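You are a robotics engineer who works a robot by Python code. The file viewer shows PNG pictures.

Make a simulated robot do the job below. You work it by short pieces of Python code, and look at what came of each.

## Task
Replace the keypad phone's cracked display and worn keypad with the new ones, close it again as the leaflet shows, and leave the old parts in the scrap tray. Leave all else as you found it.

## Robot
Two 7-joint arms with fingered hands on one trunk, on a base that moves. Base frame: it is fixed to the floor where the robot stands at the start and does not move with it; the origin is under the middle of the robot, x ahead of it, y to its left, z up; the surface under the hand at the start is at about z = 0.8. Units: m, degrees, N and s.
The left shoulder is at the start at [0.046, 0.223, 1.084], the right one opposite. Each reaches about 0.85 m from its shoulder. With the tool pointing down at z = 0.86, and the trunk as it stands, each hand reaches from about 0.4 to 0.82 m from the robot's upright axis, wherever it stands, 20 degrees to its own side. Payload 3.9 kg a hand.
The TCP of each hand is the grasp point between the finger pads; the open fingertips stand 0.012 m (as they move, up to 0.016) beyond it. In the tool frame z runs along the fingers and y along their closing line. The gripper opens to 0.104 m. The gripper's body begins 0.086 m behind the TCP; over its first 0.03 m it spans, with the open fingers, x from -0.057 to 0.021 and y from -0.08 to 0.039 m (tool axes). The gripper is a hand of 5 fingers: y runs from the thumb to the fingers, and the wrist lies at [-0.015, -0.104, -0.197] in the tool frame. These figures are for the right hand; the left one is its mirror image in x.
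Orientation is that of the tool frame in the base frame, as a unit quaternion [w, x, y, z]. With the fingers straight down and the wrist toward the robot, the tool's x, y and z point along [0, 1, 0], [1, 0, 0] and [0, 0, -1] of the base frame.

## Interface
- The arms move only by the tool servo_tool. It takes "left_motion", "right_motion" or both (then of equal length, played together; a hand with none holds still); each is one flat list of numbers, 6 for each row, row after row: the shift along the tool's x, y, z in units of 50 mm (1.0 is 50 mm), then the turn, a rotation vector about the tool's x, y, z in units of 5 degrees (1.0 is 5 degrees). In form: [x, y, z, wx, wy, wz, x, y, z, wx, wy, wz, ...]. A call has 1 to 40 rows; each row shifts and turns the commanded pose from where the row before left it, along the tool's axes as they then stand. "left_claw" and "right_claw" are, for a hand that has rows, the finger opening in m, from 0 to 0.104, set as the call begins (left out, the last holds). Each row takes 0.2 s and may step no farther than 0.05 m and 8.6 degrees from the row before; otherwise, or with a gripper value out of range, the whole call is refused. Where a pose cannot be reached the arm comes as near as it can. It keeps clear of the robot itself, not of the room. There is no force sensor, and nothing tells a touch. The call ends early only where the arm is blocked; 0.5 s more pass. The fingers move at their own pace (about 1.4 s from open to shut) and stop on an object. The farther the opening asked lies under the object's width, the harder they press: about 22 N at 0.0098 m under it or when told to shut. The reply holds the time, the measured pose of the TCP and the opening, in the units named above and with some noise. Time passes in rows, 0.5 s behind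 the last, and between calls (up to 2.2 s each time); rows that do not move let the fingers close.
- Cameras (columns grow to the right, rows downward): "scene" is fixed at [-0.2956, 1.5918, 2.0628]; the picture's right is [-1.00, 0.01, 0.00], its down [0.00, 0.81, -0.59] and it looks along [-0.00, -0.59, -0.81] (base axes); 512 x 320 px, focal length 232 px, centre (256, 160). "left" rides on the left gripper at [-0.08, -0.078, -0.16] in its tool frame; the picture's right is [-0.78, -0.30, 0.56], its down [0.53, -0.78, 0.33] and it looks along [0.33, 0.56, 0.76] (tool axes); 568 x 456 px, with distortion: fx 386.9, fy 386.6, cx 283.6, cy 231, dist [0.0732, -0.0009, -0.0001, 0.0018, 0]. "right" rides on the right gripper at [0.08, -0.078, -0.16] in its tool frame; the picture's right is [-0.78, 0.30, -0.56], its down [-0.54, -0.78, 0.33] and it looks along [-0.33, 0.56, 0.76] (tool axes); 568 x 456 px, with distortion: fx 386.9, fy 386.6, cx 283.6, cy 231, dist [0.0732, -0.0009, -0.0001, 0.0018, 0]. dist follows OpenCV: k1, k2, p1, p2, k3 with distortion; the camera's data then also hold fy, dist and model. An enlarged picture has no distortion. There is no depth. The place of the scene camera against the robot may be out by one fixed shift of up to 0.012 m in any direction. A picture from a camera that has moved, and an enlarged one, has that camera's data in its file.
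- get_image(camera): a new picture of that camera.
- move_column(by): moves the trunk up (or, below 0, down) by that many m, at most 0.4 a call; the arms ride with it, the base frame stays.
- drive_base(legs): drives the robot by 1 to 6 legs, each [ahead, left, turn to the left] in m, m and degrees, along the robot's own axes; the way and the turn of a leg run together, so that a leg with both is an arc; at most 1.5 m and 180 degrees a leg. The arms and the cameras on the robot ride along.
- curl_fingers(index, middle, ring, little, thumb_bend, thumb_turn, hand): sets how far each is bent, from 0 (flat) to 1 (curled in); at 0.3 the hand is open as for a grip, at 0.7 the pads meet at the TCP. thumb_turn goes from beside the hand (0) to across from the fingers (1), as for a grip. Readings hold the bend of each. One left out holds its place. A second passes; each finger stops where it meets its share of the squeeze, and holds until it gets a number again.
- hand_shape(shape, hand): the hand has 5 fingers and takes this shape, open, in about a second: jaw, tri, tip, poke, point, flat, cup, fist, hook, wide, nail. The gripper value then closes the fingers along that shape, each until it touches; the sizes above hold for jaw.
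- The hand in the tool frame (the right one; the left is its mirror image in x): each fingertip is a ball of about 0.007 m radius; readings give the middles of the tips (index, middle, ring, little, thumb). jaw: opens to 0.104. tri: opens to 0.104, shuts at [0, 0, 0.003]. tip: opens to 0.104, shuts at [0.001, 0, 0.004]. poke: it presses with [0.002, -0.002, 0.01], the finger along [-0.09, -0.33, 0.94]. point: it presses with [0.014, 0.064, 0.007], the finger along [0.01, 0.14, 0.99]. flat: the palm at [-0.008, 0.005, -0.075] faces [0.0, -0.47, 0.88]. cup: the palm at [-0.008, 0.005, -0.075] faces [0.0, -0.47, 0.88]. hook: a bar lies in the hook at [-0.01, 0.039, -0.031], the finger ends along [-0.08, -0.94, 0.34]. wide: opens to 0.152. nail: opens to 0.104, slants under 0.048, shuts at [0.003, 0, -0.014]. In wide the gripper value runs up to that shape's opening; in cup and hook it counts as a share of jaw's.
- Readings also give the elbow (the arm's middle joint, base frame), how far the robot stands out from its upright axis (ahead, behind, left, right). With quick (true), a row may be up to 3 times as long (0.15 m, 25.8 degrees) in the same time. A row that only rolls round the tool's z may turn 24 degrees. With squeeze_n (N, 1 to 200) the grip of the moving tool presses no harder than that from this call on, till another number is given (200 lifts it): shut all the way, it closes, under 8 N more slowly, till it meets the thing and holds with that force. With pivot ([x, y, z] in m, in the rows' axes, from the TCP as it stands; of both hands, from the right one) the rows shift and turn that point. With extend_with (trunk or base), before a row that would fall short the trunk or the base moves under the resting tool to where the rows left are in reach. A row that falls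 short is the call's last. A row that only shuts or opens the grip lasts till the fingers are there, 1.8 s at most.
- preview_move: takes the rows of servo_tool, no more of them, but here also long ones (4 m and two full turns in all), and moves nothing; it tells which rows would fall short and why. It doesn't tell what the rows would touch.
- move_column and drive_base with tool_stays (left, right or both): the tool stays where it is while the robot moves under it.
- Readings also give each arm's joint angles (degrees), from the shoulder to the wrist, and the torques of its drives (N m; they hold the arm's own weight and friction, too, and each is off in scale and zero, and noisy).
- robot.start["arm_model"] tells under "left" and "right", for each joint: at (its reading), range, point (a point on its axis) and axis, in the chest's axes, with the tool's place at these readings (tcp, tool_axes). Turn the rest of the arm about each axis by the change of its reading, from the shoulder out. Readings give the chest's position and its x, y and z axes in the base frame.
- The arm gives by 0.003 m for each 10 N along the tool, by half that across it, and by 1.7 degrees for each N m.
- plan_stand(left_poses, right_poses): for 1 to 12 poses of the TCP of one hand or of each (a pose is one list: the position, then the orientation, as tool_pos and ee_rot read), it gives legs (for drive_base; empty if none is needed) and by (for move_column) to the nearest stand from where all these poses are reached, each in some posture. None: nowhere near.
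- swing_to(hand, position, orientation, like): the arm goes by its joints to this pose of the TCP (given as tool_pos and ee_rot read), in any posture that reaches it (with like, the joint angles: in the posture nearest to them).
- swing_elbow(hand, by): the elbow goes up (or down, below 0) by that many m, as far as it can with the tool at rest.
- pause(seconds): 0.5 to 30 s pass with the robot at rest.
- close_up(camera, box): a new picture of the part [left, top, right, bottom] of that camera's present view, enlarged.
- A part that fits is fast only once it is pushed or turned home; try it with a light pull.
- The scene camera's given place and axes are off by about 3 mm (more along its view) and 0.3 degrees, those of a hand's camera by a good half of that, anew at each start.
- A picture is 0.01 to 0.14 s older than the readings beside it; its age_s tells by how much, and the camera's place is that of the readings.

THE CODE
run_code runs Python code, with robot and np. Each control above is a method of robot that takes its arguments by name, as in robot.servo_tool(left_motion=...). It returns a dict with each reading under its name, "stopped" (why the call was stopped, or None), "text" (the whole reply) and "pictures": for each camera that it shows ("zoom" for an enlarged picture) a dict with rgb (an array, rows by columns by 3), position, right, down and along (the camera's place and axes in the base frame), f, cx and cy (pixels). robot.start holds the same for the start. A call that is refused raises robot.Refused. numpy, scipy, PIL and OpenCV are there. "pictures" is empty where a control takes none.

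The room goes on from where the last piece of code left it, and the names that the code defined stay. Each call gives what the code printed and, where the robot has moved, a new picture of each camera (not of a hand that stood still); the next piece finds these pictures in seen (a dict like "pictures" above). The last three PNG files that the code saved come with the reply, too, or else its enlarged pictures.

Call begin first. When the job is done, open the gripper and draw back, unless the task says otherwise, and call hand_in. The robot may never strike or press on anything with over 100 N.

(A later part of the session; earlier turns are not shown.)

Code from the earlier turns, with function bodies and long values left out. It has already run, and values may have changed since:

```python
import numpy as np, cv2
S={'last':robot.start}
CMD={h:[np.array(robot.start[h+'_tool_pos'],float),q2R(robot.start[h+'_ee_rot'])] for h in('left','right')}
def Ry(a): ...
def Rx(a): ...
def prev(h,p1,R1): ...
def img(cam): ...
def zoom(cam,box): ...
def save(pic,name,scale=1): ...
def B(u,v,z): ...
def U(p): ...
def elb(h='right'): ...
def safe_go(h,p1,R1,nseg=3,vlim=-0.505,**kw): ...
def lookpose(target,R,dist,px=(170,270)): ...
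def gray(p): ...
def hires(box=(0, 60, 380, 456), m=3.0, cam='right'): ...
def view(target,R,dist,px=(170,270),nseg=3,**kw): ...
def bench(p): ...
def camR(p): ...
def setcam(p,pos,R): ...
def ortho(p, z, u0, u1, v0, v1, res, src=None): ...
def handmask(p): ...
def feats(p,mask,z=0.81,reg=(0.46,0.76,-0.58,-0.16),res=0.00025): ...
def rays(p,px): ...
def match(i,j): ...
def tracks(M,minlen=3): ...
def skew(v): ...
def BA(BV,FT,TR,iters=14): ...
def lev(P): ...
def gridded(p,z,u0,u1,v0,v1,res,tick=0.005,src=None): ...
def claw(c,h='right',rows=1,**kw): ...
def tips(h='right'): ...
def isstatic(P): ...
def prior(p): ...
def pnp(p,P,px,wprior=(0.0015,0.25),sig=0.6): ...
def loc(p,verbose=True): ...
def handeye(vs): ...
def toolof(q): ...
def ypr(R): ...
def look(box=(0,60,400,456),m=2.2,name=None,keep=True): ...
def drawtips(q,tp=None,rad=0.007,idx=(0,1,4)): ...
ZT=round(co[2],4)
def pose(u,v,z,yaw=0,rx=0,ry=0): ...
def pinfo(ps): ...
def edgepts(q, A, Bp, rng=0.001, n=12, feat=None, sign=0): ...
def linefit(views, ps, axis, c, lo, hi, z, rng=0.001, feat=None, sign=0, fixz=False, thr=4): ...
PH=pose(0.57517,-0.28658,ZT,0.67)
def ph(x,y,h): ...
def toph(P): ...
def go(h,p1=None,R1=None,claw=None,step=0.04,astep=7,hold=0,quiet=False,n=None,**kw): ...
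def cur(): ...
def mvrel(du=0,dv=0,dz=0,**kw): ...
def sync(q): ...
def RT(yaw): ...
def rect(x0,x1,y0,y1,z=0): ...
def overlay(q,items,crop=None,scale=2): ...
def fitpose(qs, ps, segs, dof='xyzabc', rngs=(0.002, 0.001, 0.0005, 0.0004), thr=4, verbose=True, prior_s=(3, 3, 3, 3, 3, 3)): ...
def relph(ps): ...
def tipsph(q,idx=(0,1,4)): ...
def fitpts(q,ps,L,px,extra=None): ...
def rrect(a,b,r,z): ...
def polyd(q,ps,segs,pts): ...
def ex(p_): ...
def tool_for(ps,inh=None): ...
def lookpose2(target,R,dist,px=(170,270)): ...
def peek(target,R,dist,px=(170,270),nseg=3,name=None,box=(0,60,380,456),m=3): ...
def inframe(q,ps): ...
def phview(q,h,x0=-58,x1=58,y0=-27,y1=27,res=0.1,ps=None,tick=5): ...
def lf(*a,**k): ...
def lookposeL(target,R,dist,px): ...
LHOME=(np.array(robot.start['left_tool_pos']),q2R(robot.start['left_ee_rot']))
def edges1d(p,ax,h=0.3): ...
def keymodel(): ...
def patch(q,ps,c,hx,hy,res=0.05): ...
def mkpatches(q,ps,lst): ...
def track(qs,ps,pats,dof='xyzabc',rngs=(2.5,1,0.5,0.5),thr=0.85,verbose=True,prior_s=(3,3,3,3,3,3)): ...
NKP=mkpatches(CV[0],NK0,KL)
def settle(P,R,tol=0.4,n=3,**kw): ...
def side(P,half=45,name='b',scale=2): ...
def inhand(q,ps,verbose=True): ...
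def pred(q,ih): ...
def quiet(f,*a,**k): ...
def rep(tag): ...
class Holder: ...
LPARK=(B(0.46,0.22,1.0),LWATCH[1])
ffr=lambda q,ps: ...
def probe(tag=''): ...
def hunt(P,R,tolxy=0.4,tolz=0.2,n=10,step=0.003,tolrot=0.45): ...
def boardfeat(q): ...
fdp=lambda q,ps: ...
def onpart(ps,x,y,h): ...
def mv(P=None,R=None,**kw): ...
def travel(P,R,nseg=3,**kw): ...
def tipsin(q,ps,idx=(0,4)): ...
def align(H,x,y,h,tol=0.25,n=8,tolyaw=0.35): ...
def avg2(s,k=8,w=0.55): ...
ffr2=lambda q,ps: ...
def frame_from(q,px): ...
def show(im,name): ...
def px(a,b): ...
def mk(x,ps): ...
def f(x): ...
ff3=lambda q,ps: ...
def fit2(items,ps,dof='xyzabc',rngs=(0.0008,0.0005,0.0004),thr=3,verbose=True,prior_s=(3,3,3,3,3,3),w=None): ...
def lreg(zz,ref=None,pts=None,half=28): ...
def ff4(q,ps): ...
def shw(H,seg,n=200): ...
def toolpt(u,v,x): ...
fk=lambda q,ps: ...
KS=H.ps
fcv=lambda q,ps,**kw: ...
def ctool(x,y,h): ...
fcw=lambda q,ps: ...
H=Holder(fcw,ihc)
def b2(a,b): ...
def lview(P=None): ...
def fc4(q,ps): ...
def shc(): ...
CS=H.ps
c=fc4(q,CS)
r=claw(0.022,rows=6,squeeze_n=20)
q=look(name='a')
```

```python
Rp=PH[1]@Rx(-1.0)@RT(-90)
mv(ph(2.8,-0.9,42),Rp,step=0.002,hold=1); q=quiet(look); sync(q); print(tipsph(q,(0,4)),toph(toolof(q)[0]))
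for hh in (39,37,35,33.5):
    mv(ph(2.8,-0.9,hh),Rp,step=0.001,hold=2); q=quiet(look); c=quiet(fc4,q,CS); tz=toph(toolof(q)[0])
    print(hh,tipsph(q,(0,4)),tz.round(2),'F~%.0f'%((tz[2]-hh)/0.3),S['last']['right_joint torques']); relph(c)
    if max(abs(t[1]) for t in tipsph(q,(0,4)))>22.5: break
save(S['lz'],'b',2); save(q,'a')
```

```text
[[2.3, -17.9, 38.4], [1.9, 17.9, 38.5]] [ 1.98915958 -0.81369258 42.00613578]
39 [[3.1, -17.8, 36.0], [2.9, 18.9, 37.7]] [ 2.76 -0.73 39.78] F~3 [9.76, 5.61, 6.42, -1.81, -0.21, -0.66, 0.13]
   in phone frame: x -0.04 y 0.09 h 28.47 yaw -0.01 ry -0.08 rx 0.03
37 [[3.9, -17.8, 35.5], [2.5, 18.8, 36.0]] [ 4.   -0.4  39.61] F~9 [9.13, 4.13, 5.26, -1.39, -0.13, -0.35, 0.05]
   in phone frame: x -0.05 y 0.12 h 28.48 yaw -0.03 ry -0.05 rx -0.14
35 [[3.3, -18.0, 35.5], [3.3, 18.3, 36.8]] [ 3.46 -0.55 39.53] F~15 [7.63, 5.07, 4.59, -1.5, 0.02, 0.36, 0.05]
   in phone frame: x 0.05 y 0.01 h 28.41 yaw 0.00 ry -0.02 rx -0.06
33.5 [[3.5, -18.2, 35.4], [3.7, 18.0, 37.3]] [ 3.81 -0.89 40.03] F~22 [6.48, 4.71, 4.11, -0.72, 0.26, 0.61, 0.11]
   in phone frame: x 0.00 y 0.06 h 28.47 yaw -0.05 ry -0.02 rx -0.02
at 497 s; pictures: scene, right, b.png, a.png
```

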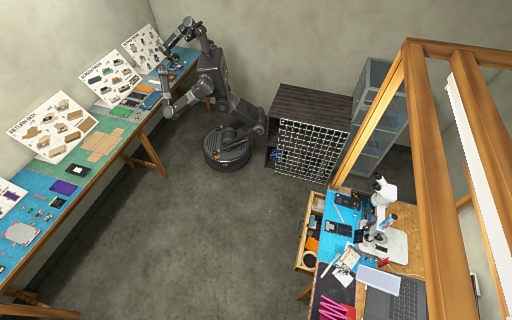

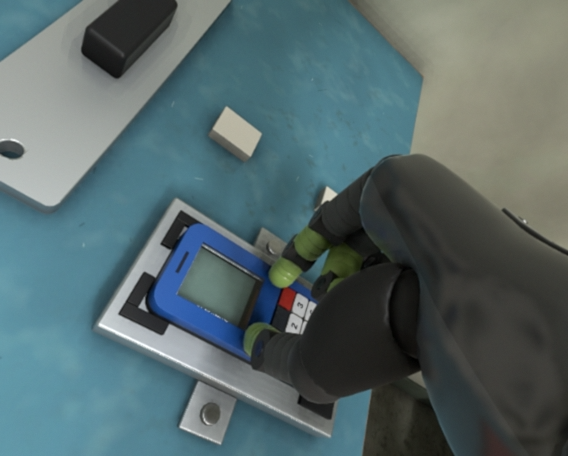

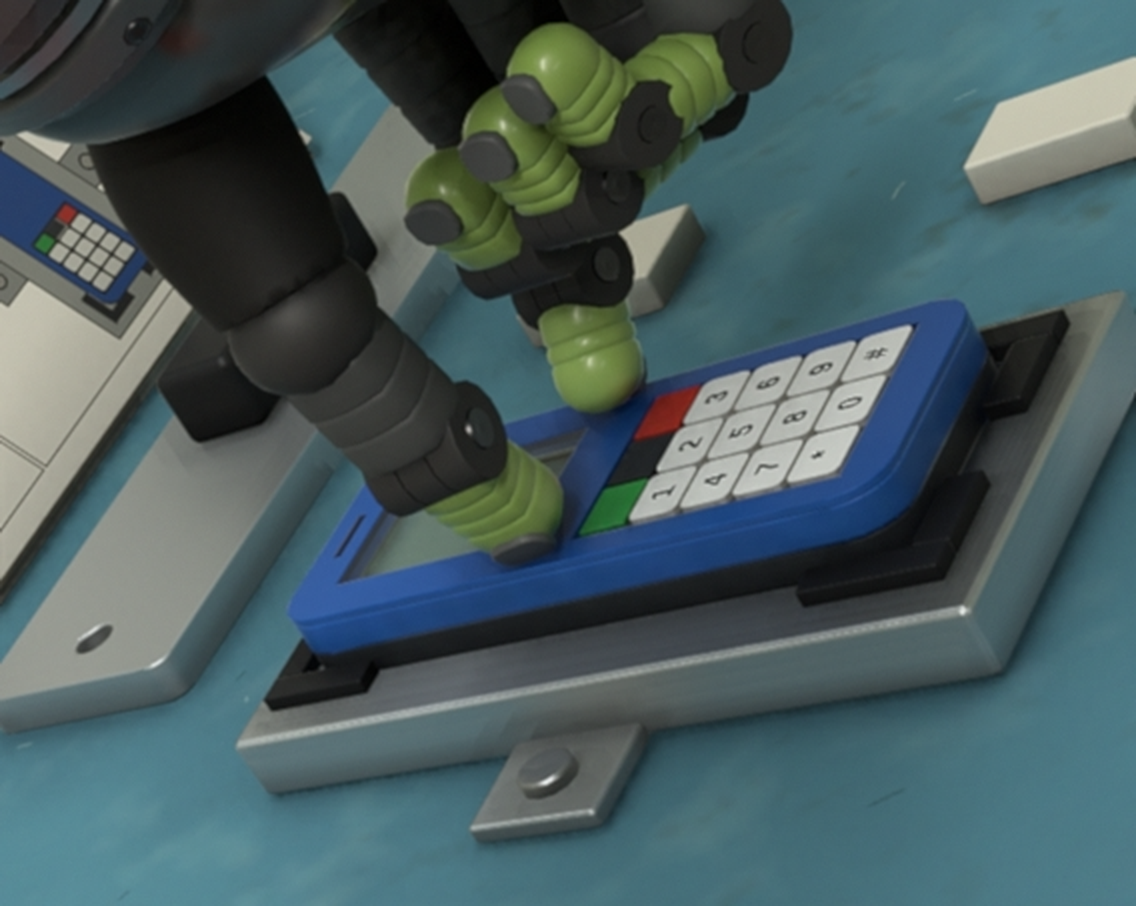

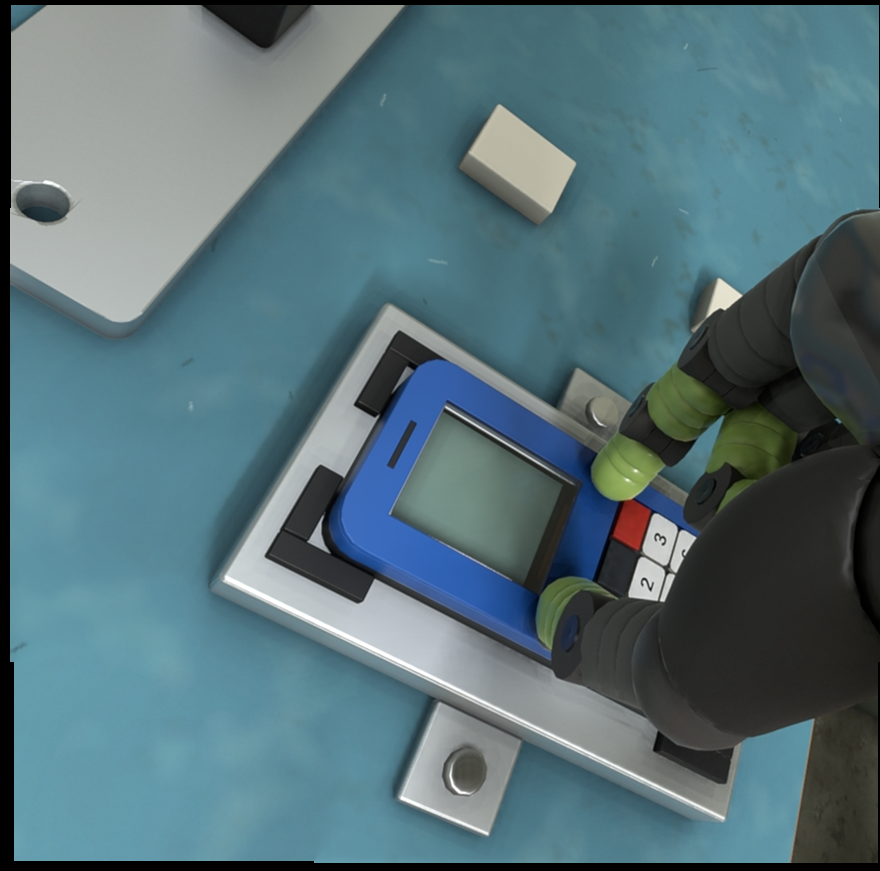

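```python
mv(ph(2.8,-0.9,44),Rp,step=0.003); mv(ph(0,-0.7,52),RT(-89.33),step=0.005)
r=claw(0.06,rows=4,squeeze_n=5); print(r['right_finger_gap'])
mv(ph(0,-0.7,38),RT(-89.33),step=0.005,hold=1); q=quiet(look); sync(q); print(tipsph(q,(0,4)))
c=quiet(fc4,q,CS); relph(c)
mv(ph(0,-0.7,29.5),RT(-89.33),step=0.003,hold=1); q=quiet(look); print(tipsph(q,(0,4)),toph(toolof(q)[0]))
save(q,'a'); save(lview(),'b',2)
```

```text
0.0603
[[1.5, -38.5, 33.6], [1.1, 37.3, 34.6]]
   in phone frame: x 0.04 y 0.12 h 28.45 yaw 0.06 ry -0.09 rx -0.05
[[0.3, -36.7, 25.6], [-0.8, 39.1, 26.5]] [-0.50857999  0.31214177 29.45593762]
at 503 s; pictures: scene, right, a.png, b.png
```

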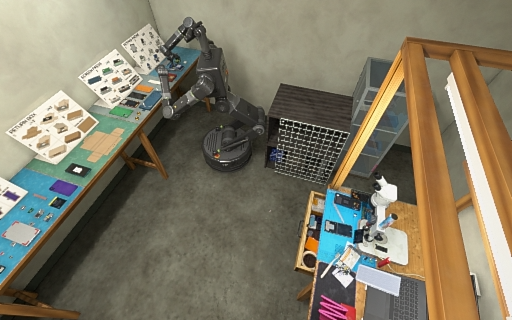

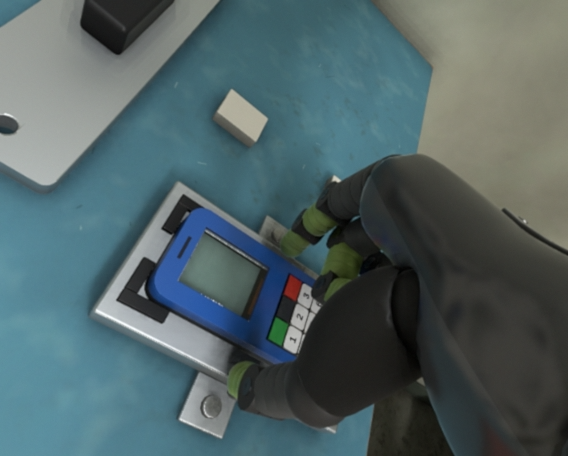

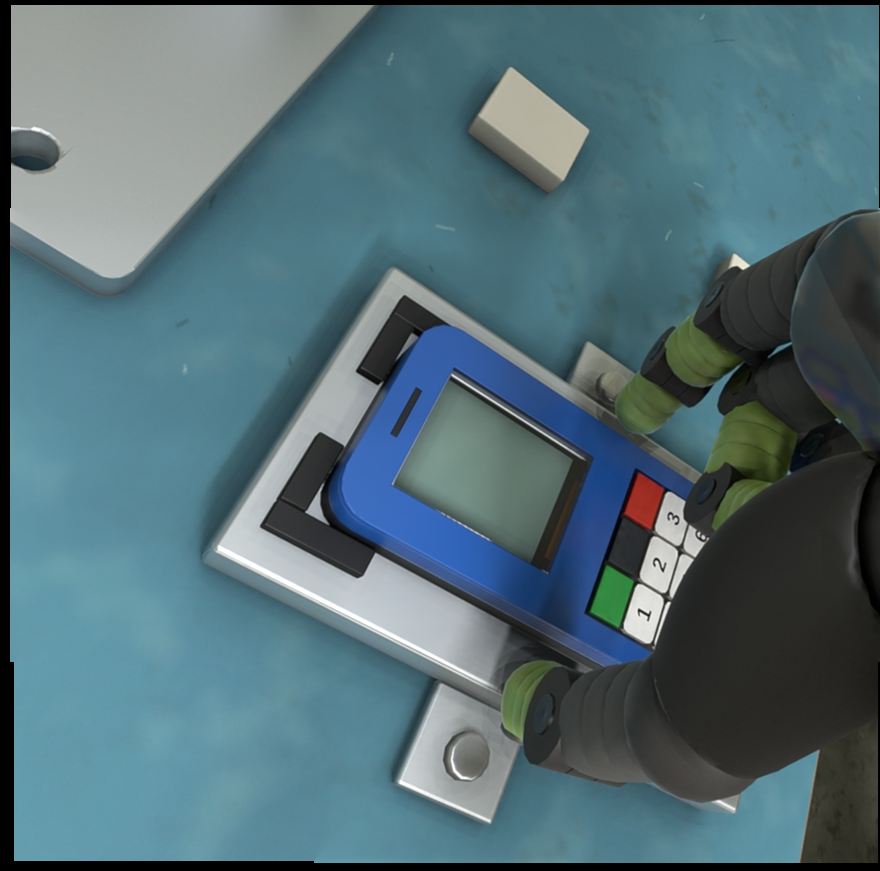

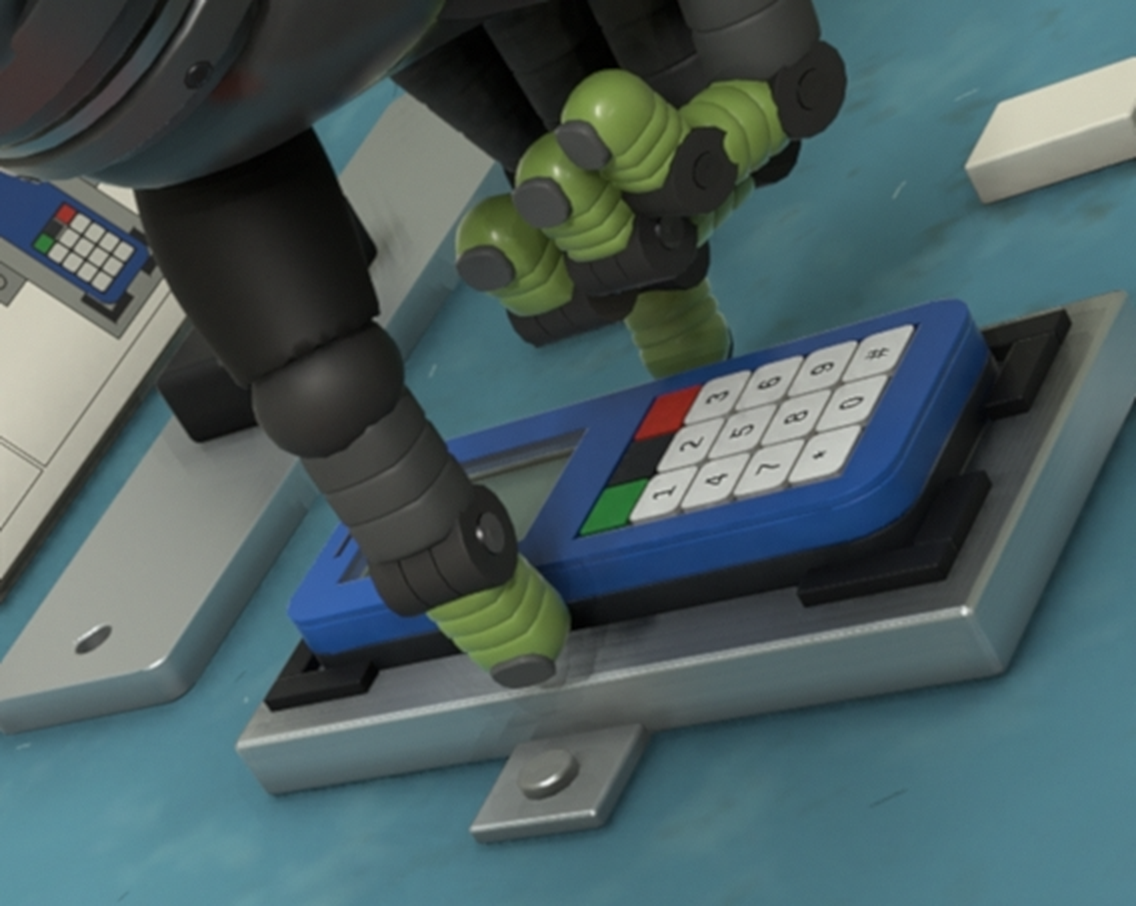

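```python
mvrel(dv=-0.7,dz=-0.9,step=0.002,hold=1)
r=claw(0.0,rows=1,squeeze_n=4); r=claw(0.0,rows=2,squeeze_n=4); print(r['right_finger_gap'])
q=quiet(look); c=quiet(fc4,q,CS); relph(c); print(tipsph(q,(0,4)),toph(toolof(q)[0]).round(2),(q['cmd'][0][2]-ZT)*1000,S['last']['right_joint torques'])
for i in range(2):
    mvrel(dz=0.7,step=0.001,hold=1)
    q=quiet(look); c=quiet(fc4,q,CS); relph(c); print(tipsph(q,(0,4)),toph(toolof(q)[0]).round(2),(q['cmd'][0][2]-ZT)*1000,S['last']['right_joint torques'],S['last']['right_finger_gap'])
    if toph(c[0])[2]>28.8: break
save(S['lz'],'b',2)
```

```text
0.0441
   in phone frame: x -0.04 y 0.02 h 28.51 yaw 0.07 ry -0.13 rx -0.04
[[-1.4, -29.3, 25.0], [-1.6, 29.5, 26.8]] [-1.52 -0.04 29.04] 27.15502657189073 [11.16, 5.98, 7.62, -1.71, -0.37, -0.73, 0.09]
   in phone frame: x -0.03 y 0.06 h 28.52 yaw 0.09 ry -0.10 rx -0.04
[[-1.0, -29.6, 25.2], [-1.2, 29.2, 26.9]] [-1.11 -0.27 29.18] 27.85502657189054 [11.78, 5.28, 7.44, -1.81, -0.59, -0.81, 0.16] 0.0439
   in phone frame: x -0.05 y 0.01 h 28.46 yaw 0.05 ry -0.12 rx -0.14
[[-1.1, -29.6, 26.3], [-1.3, 29.2, 28.1]] [-1.23 -0.33 30.37] 28.55502657189035 [11.98, 5.69, 8.01, -1.84, -0.48, -1.16, 0.11] 0.0432
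at 507 s; pictures: scene, right, b.png
```

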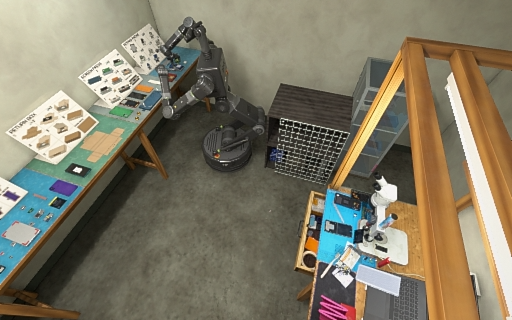

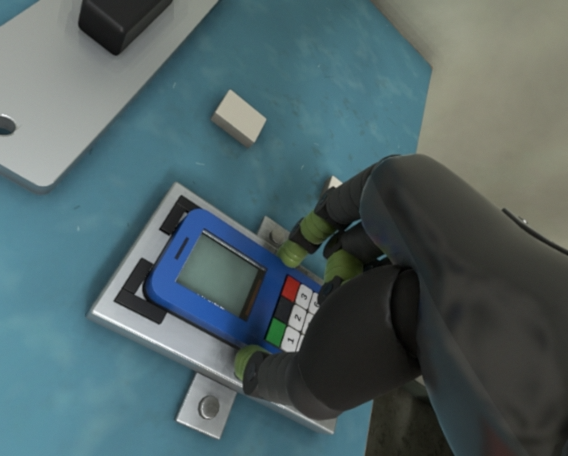

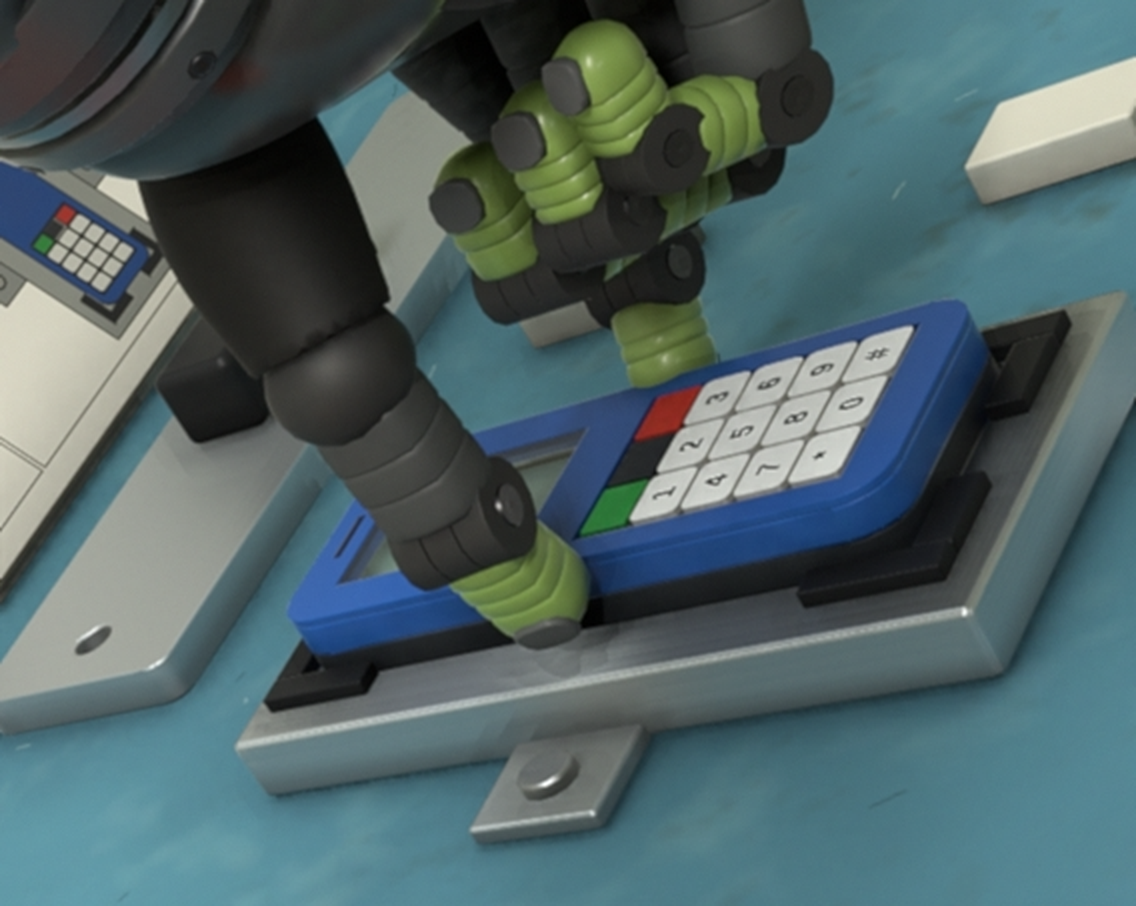

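```python
r=claw(0.058,rows=3); print(r['right_finger_gap'])
mvrel(dz=22,step=0.006)
r=claw(0.012,rows=5,squeeze_n=20); print(r['right_finger_gap'])
for x,hl in ((51,35.5),(-52.5,35.5),(2.8,34)):
    mv(ph(x,-0.9,47),Rp,step=0.02); mv(ph(x,-0.9,42.5),Rp,step=0.002,hold=1); q=quiet(look); sync(q); t=tipsph(q,(0,4)); print(x,t,q['n'])
    break
save(q,'a'); save(lview(),'b',2)
```

```text
0.0598
0.0123
51 [[51.7, -12.0, 38.8], [50.0, 14.8, 39.5]] 61
at 515 s; pictures: scene, right, a.png, b.png
```

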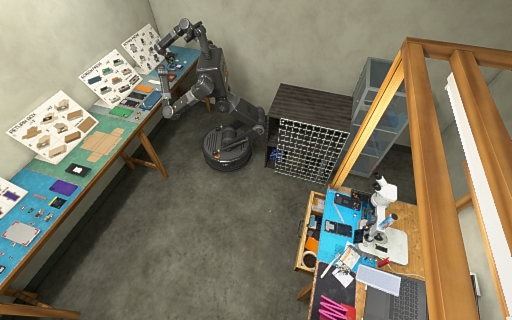

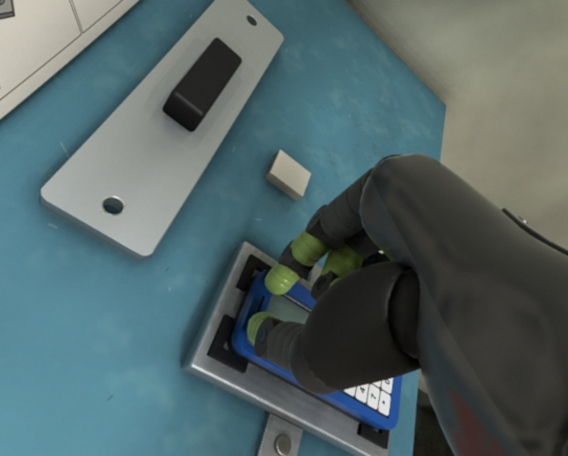

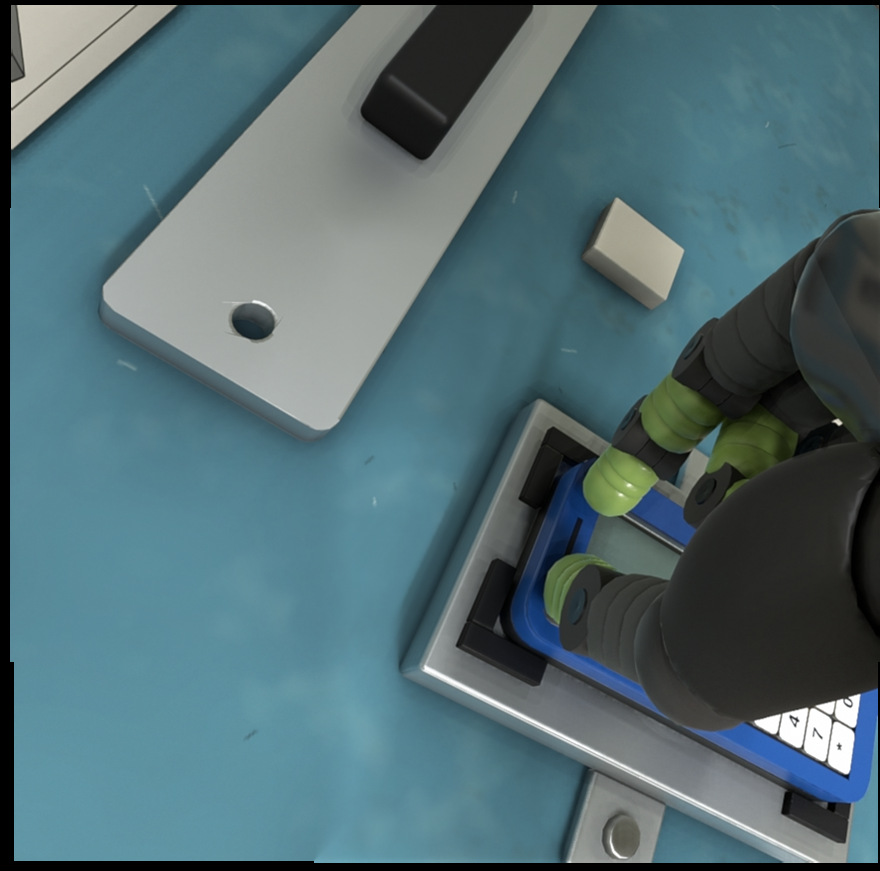

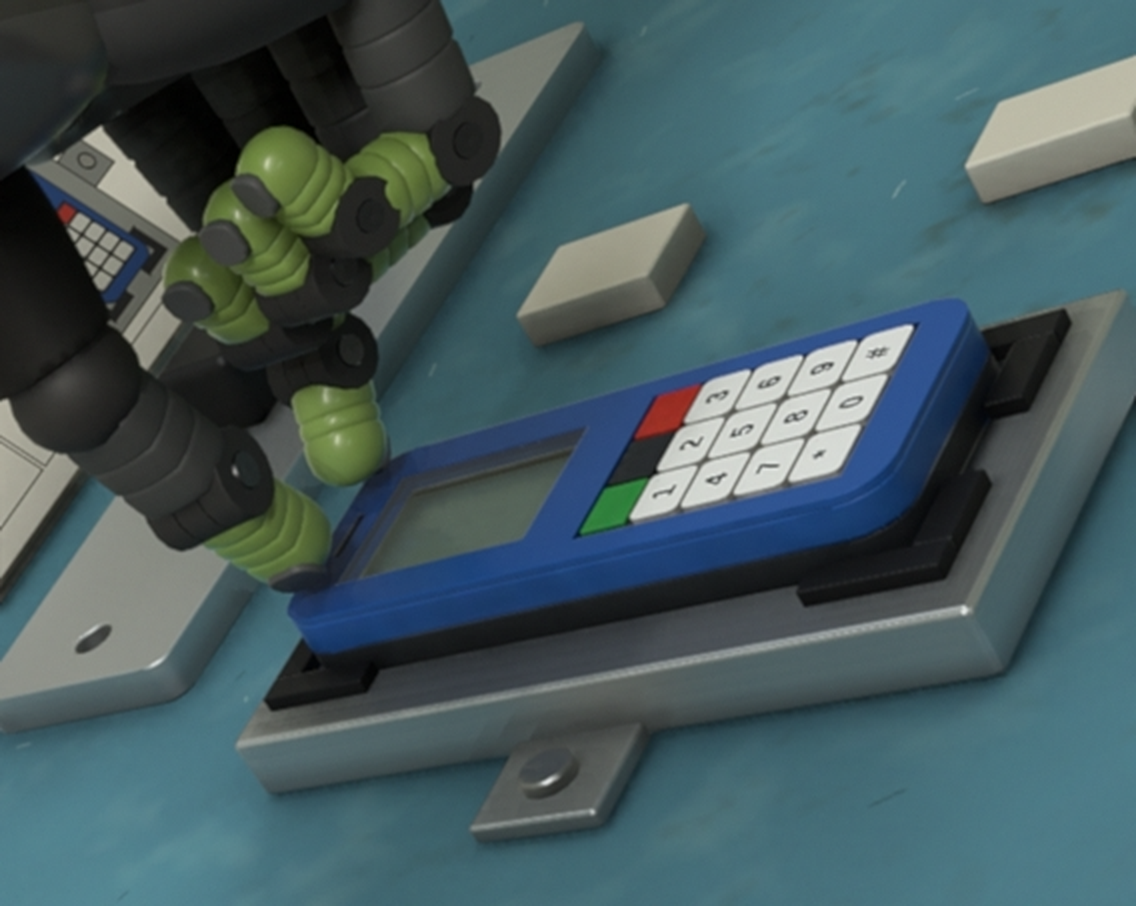

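```python
for n_,(x,hl) in enumerate(((51,36.8),(-52.6,36.8),(2.8,34.5))):
    if n_:
        mv(ph(x,-0.9,47),Rp,step=0.02); mv(ph(x,-0.9,42.5),Rp,step=0.002,hold=1); q=quiet(look); sync(q)
        mv(ph(x,-0.9,41.5),Rp,step=0.002,hold=1); q=quiet(look); t=tipsph(q,(0,4)); print(x,t,q['n'])
        if max(abs(t[0][0]-x),abs(t[1][0]-x))>1.8: print('skip'); mv(ph(x,-0.9,47),Rp,step=0.003); continue
    mv(ph(x,-0.9,hl),Rp,step=0.001,hold=2); q=quiet(look); tz=toph(toolof(q)[0]); print('  pressed',tipsph(q,(0,4)),tz.round(2),'F~%.0f'%((tz[2]-hl)/0.3))
    mv(ph(x,-0.9,47),Rp,step=0.003)
mv(ph(0,0,75),RT(-89.33),step=0.015,claw=0.06,hold=4)
q=look(name='a'); c=fc4(q,CS); relph(c); k=track(q,KS,NKP); relph(k); save(S['lz'],'b',2)
```

```text
pressed [[52.7, -13.5, 36.3], [51.3, 12.4, 36.5]] [51.39 -0.5  39.95] F~10
-52.6 [[-51.9, -13.6, 38.0], [-53.0, 13.5, 38.1]] 90
  pressed [[-52.2, -12.2, 35.8], [-53.6, 14.1, 37.2]] [-52.7   -0.2   39.48] F~9
2.8 [[4.8, -13.1, 39.1], [2.5, 12.9, 39.5]] 89
skip
loc: 106/133 inliers, med 0.51 px, corr [-0.14 -0.3   0.47 -0.06 -0.09 -0.03]
tool by vision [ 574.58 -286.3   876.86] [-89.58   0.16  -0.35] | read [ 574.9 -286.6  877.6] [-89.59   0.19  -0.43] | cmd [ 575.5 -285.9  875.1] [-8.924e+01  2.000e-02 -5.000e-02]
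fit u 575.22 v -286.53 h 28.61 yaw 0.75 ry 0.40 rx -0.10 | n 258 in 255 med 0.17 sd [0.03 0.03 0.09 0.12 0.15 0.06]
fit u 575.19 v -286.60 h 28.36 yaw 0.90 ry -0.09 rx -0.19 | n 413 in 401 med 0.18 sd [0.02 0.02 0.03 0.07 0.05 0.04]
   in phone frame: x 0.02 y -0.02 h 28.36 yaw 0.23 ry -0.09 rx -0.19
track u 550.00 v -286.68 h 22.28 yaw 0.72 ry -0.24 rx 0.14 | n 10 rms 0.03 sd [0.13 0.11 0.25 0.15 0.14 0.05]
   in phone frame: x -25.17 y 0.19 h 22.28 yaw 0.05 ry -0.24 rx 0.14
at 529 s; pictures: scene, right, a.png, b.png
```

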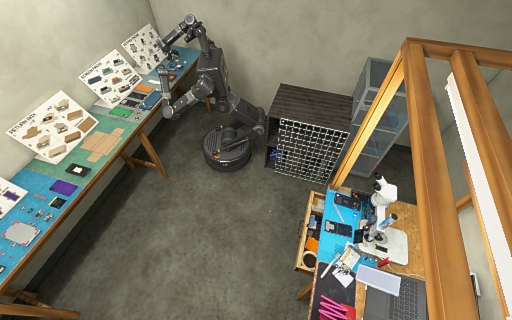

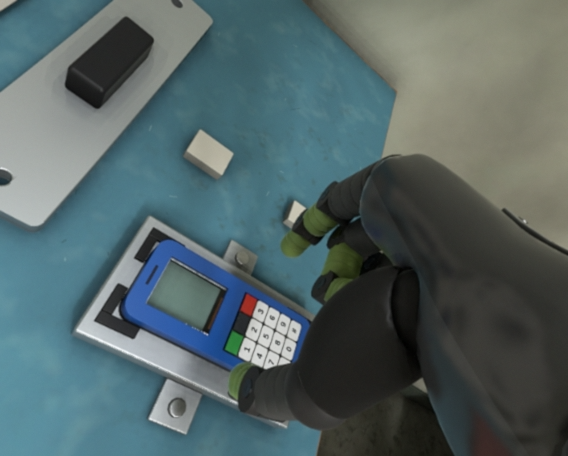

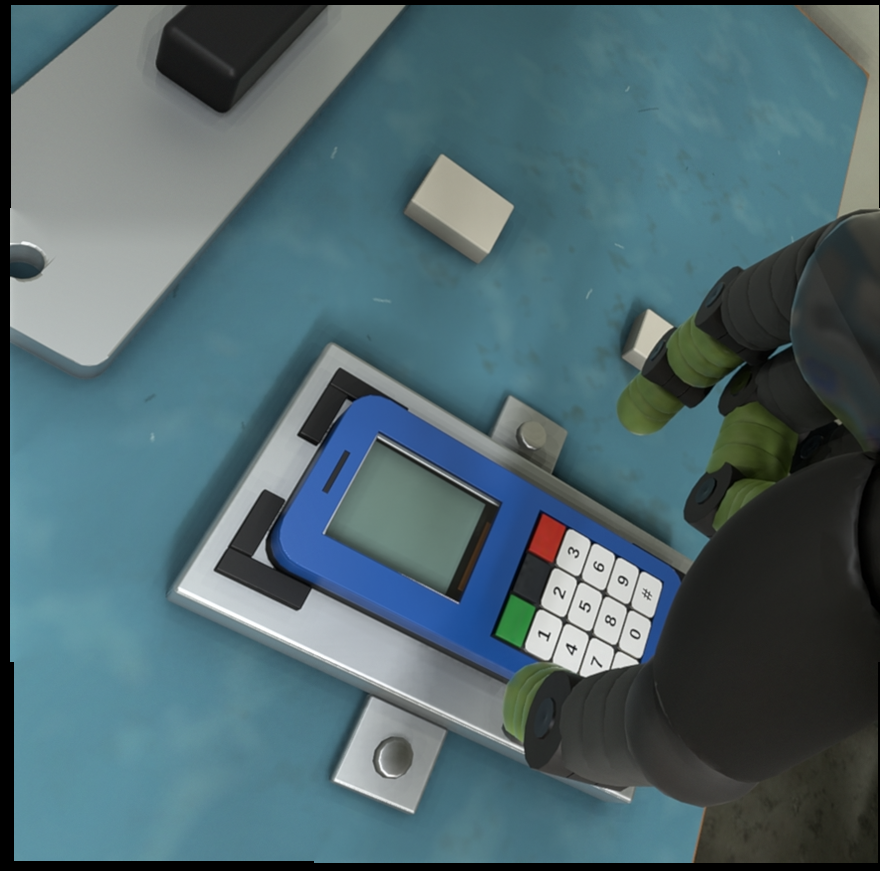

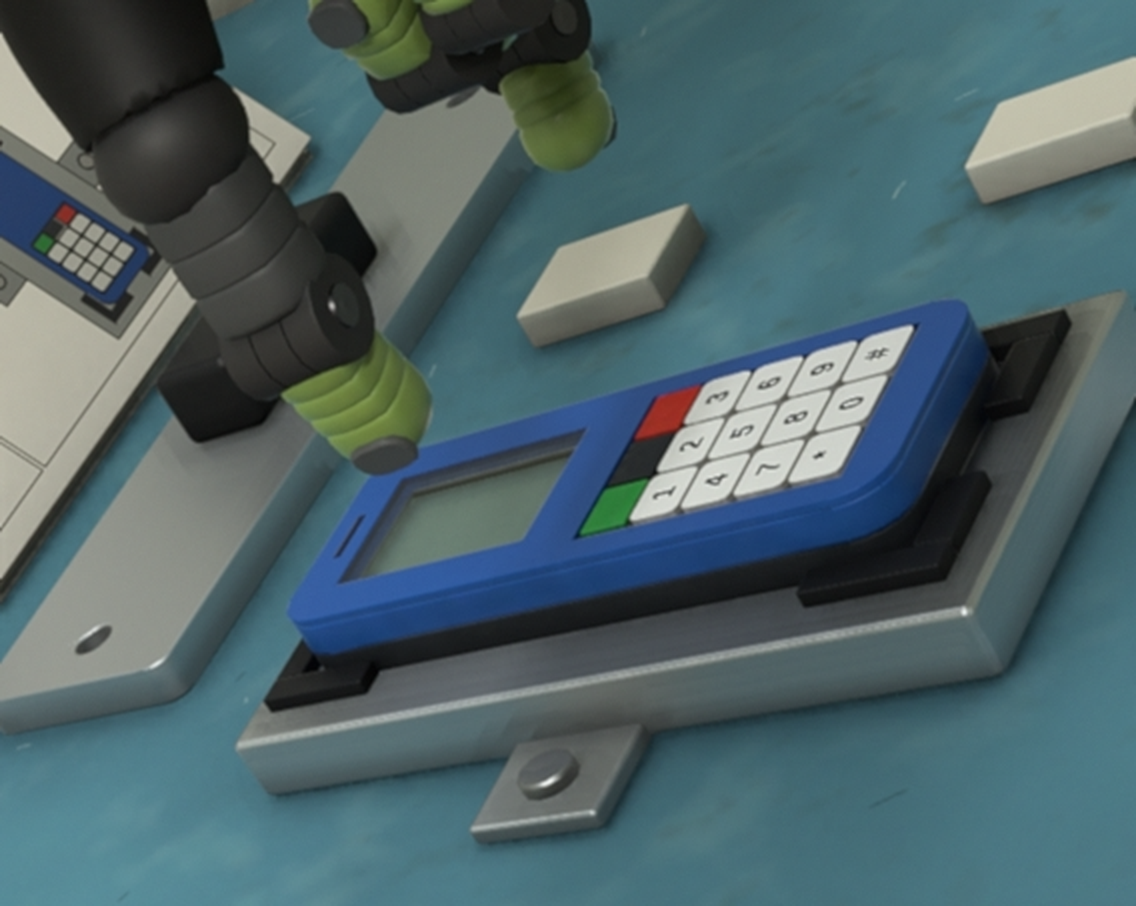

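```python
mv(np.array([0.56,-0.33,ZT+0.16]),RT(-80),step=0.03)
S['last']=robot.hand_shape(shape='jaw',hand='right')
claw(0.104,rows=2,squeeze_n=200)
lq=img('left'); save(lq,'c',1.5)
z=zoom('left',[100,0,420,256]); save(z,'a',2)
z=zoom('left',[325,180,495,316]); save(z,'b',2)
```

```text
at 533 s; pictures: scene, right, c.png, a.png, b.png
```

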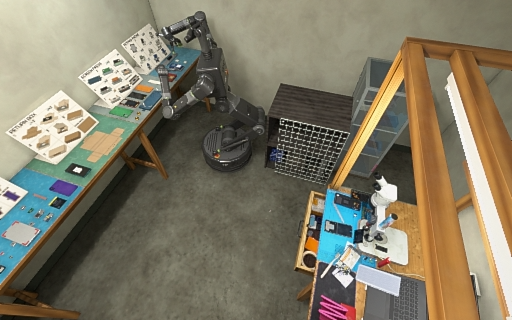

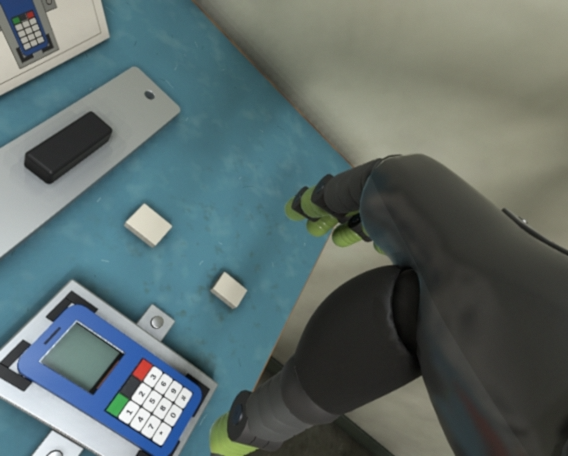

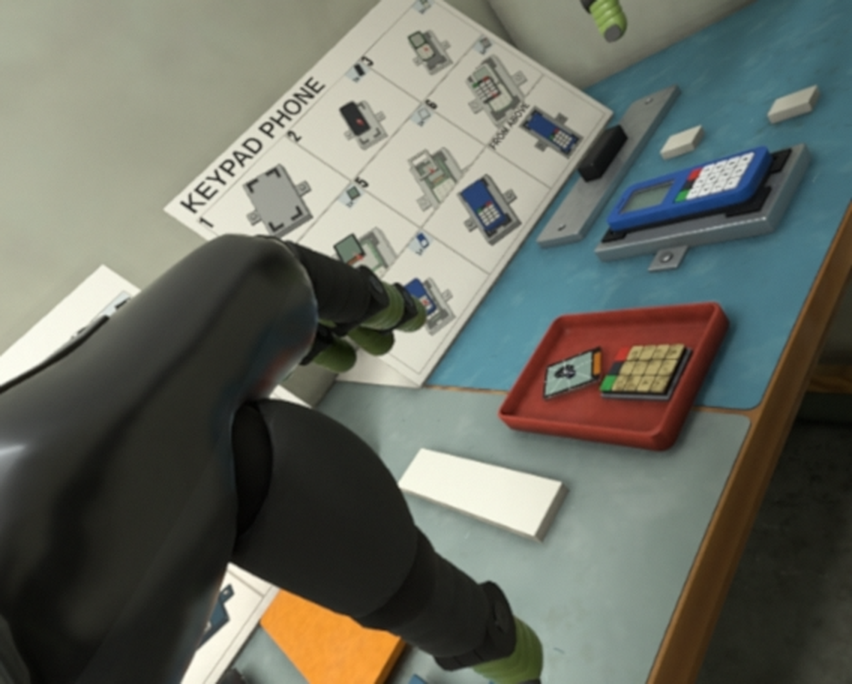

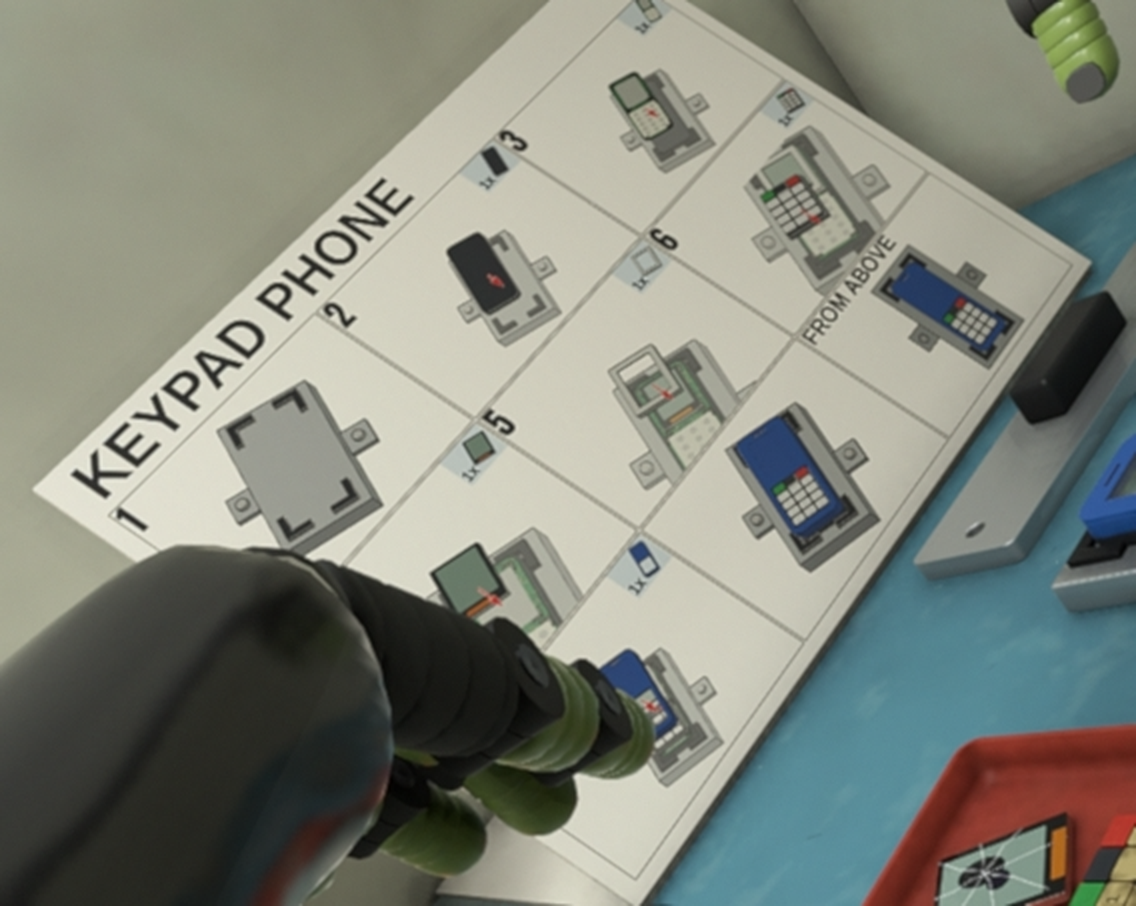

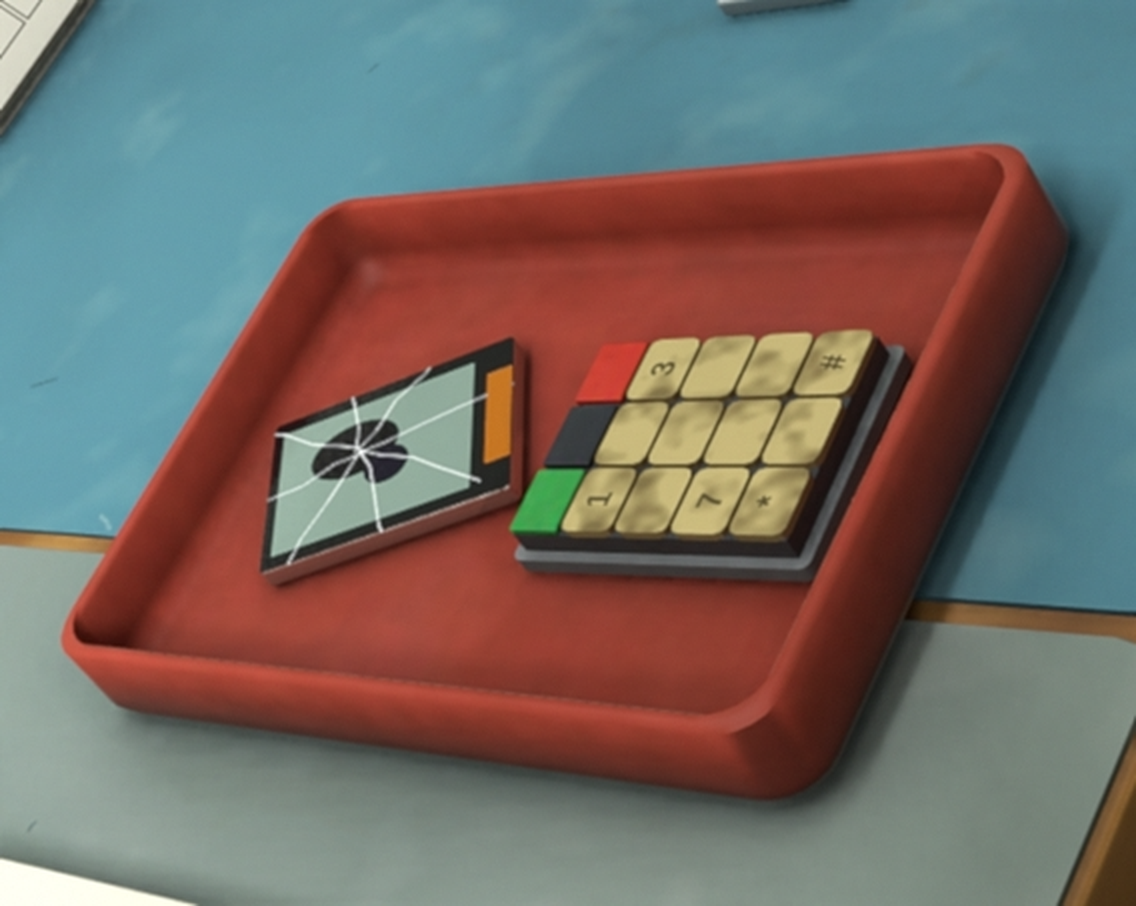

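```python
print(U(LHOME[0]),U(CMD['left'][0]))
z=zoom('left',[390,80,550,208]); save(z,'b',2)
go('left',*LPARK,step=0.03,quiet=True)
mv(np.array([0.53,-0.33,ZT+0.20]),RT(-80),step=0.03)
S['last']=robot.pause(seconds=1.0)
print(S['last']['left_tool_pos'],S['last']['right_tool_pos'],S['last']['left_finger_gap'],S['last']['right_finger_gap'])
z=zoom('right',[0,250,256,456]); save(z,'a',2)
```

```text
[0.5533883  0.18001059 0.975     ] [0.46648055 0.02400926 0.94900006]
[0.5057, 0.0615, 0.9991] [0.3959, -0.482, 1.0001] 0.1036 0.0975
at 540 s; pictures: scene, right, left, b.png, a.png
```

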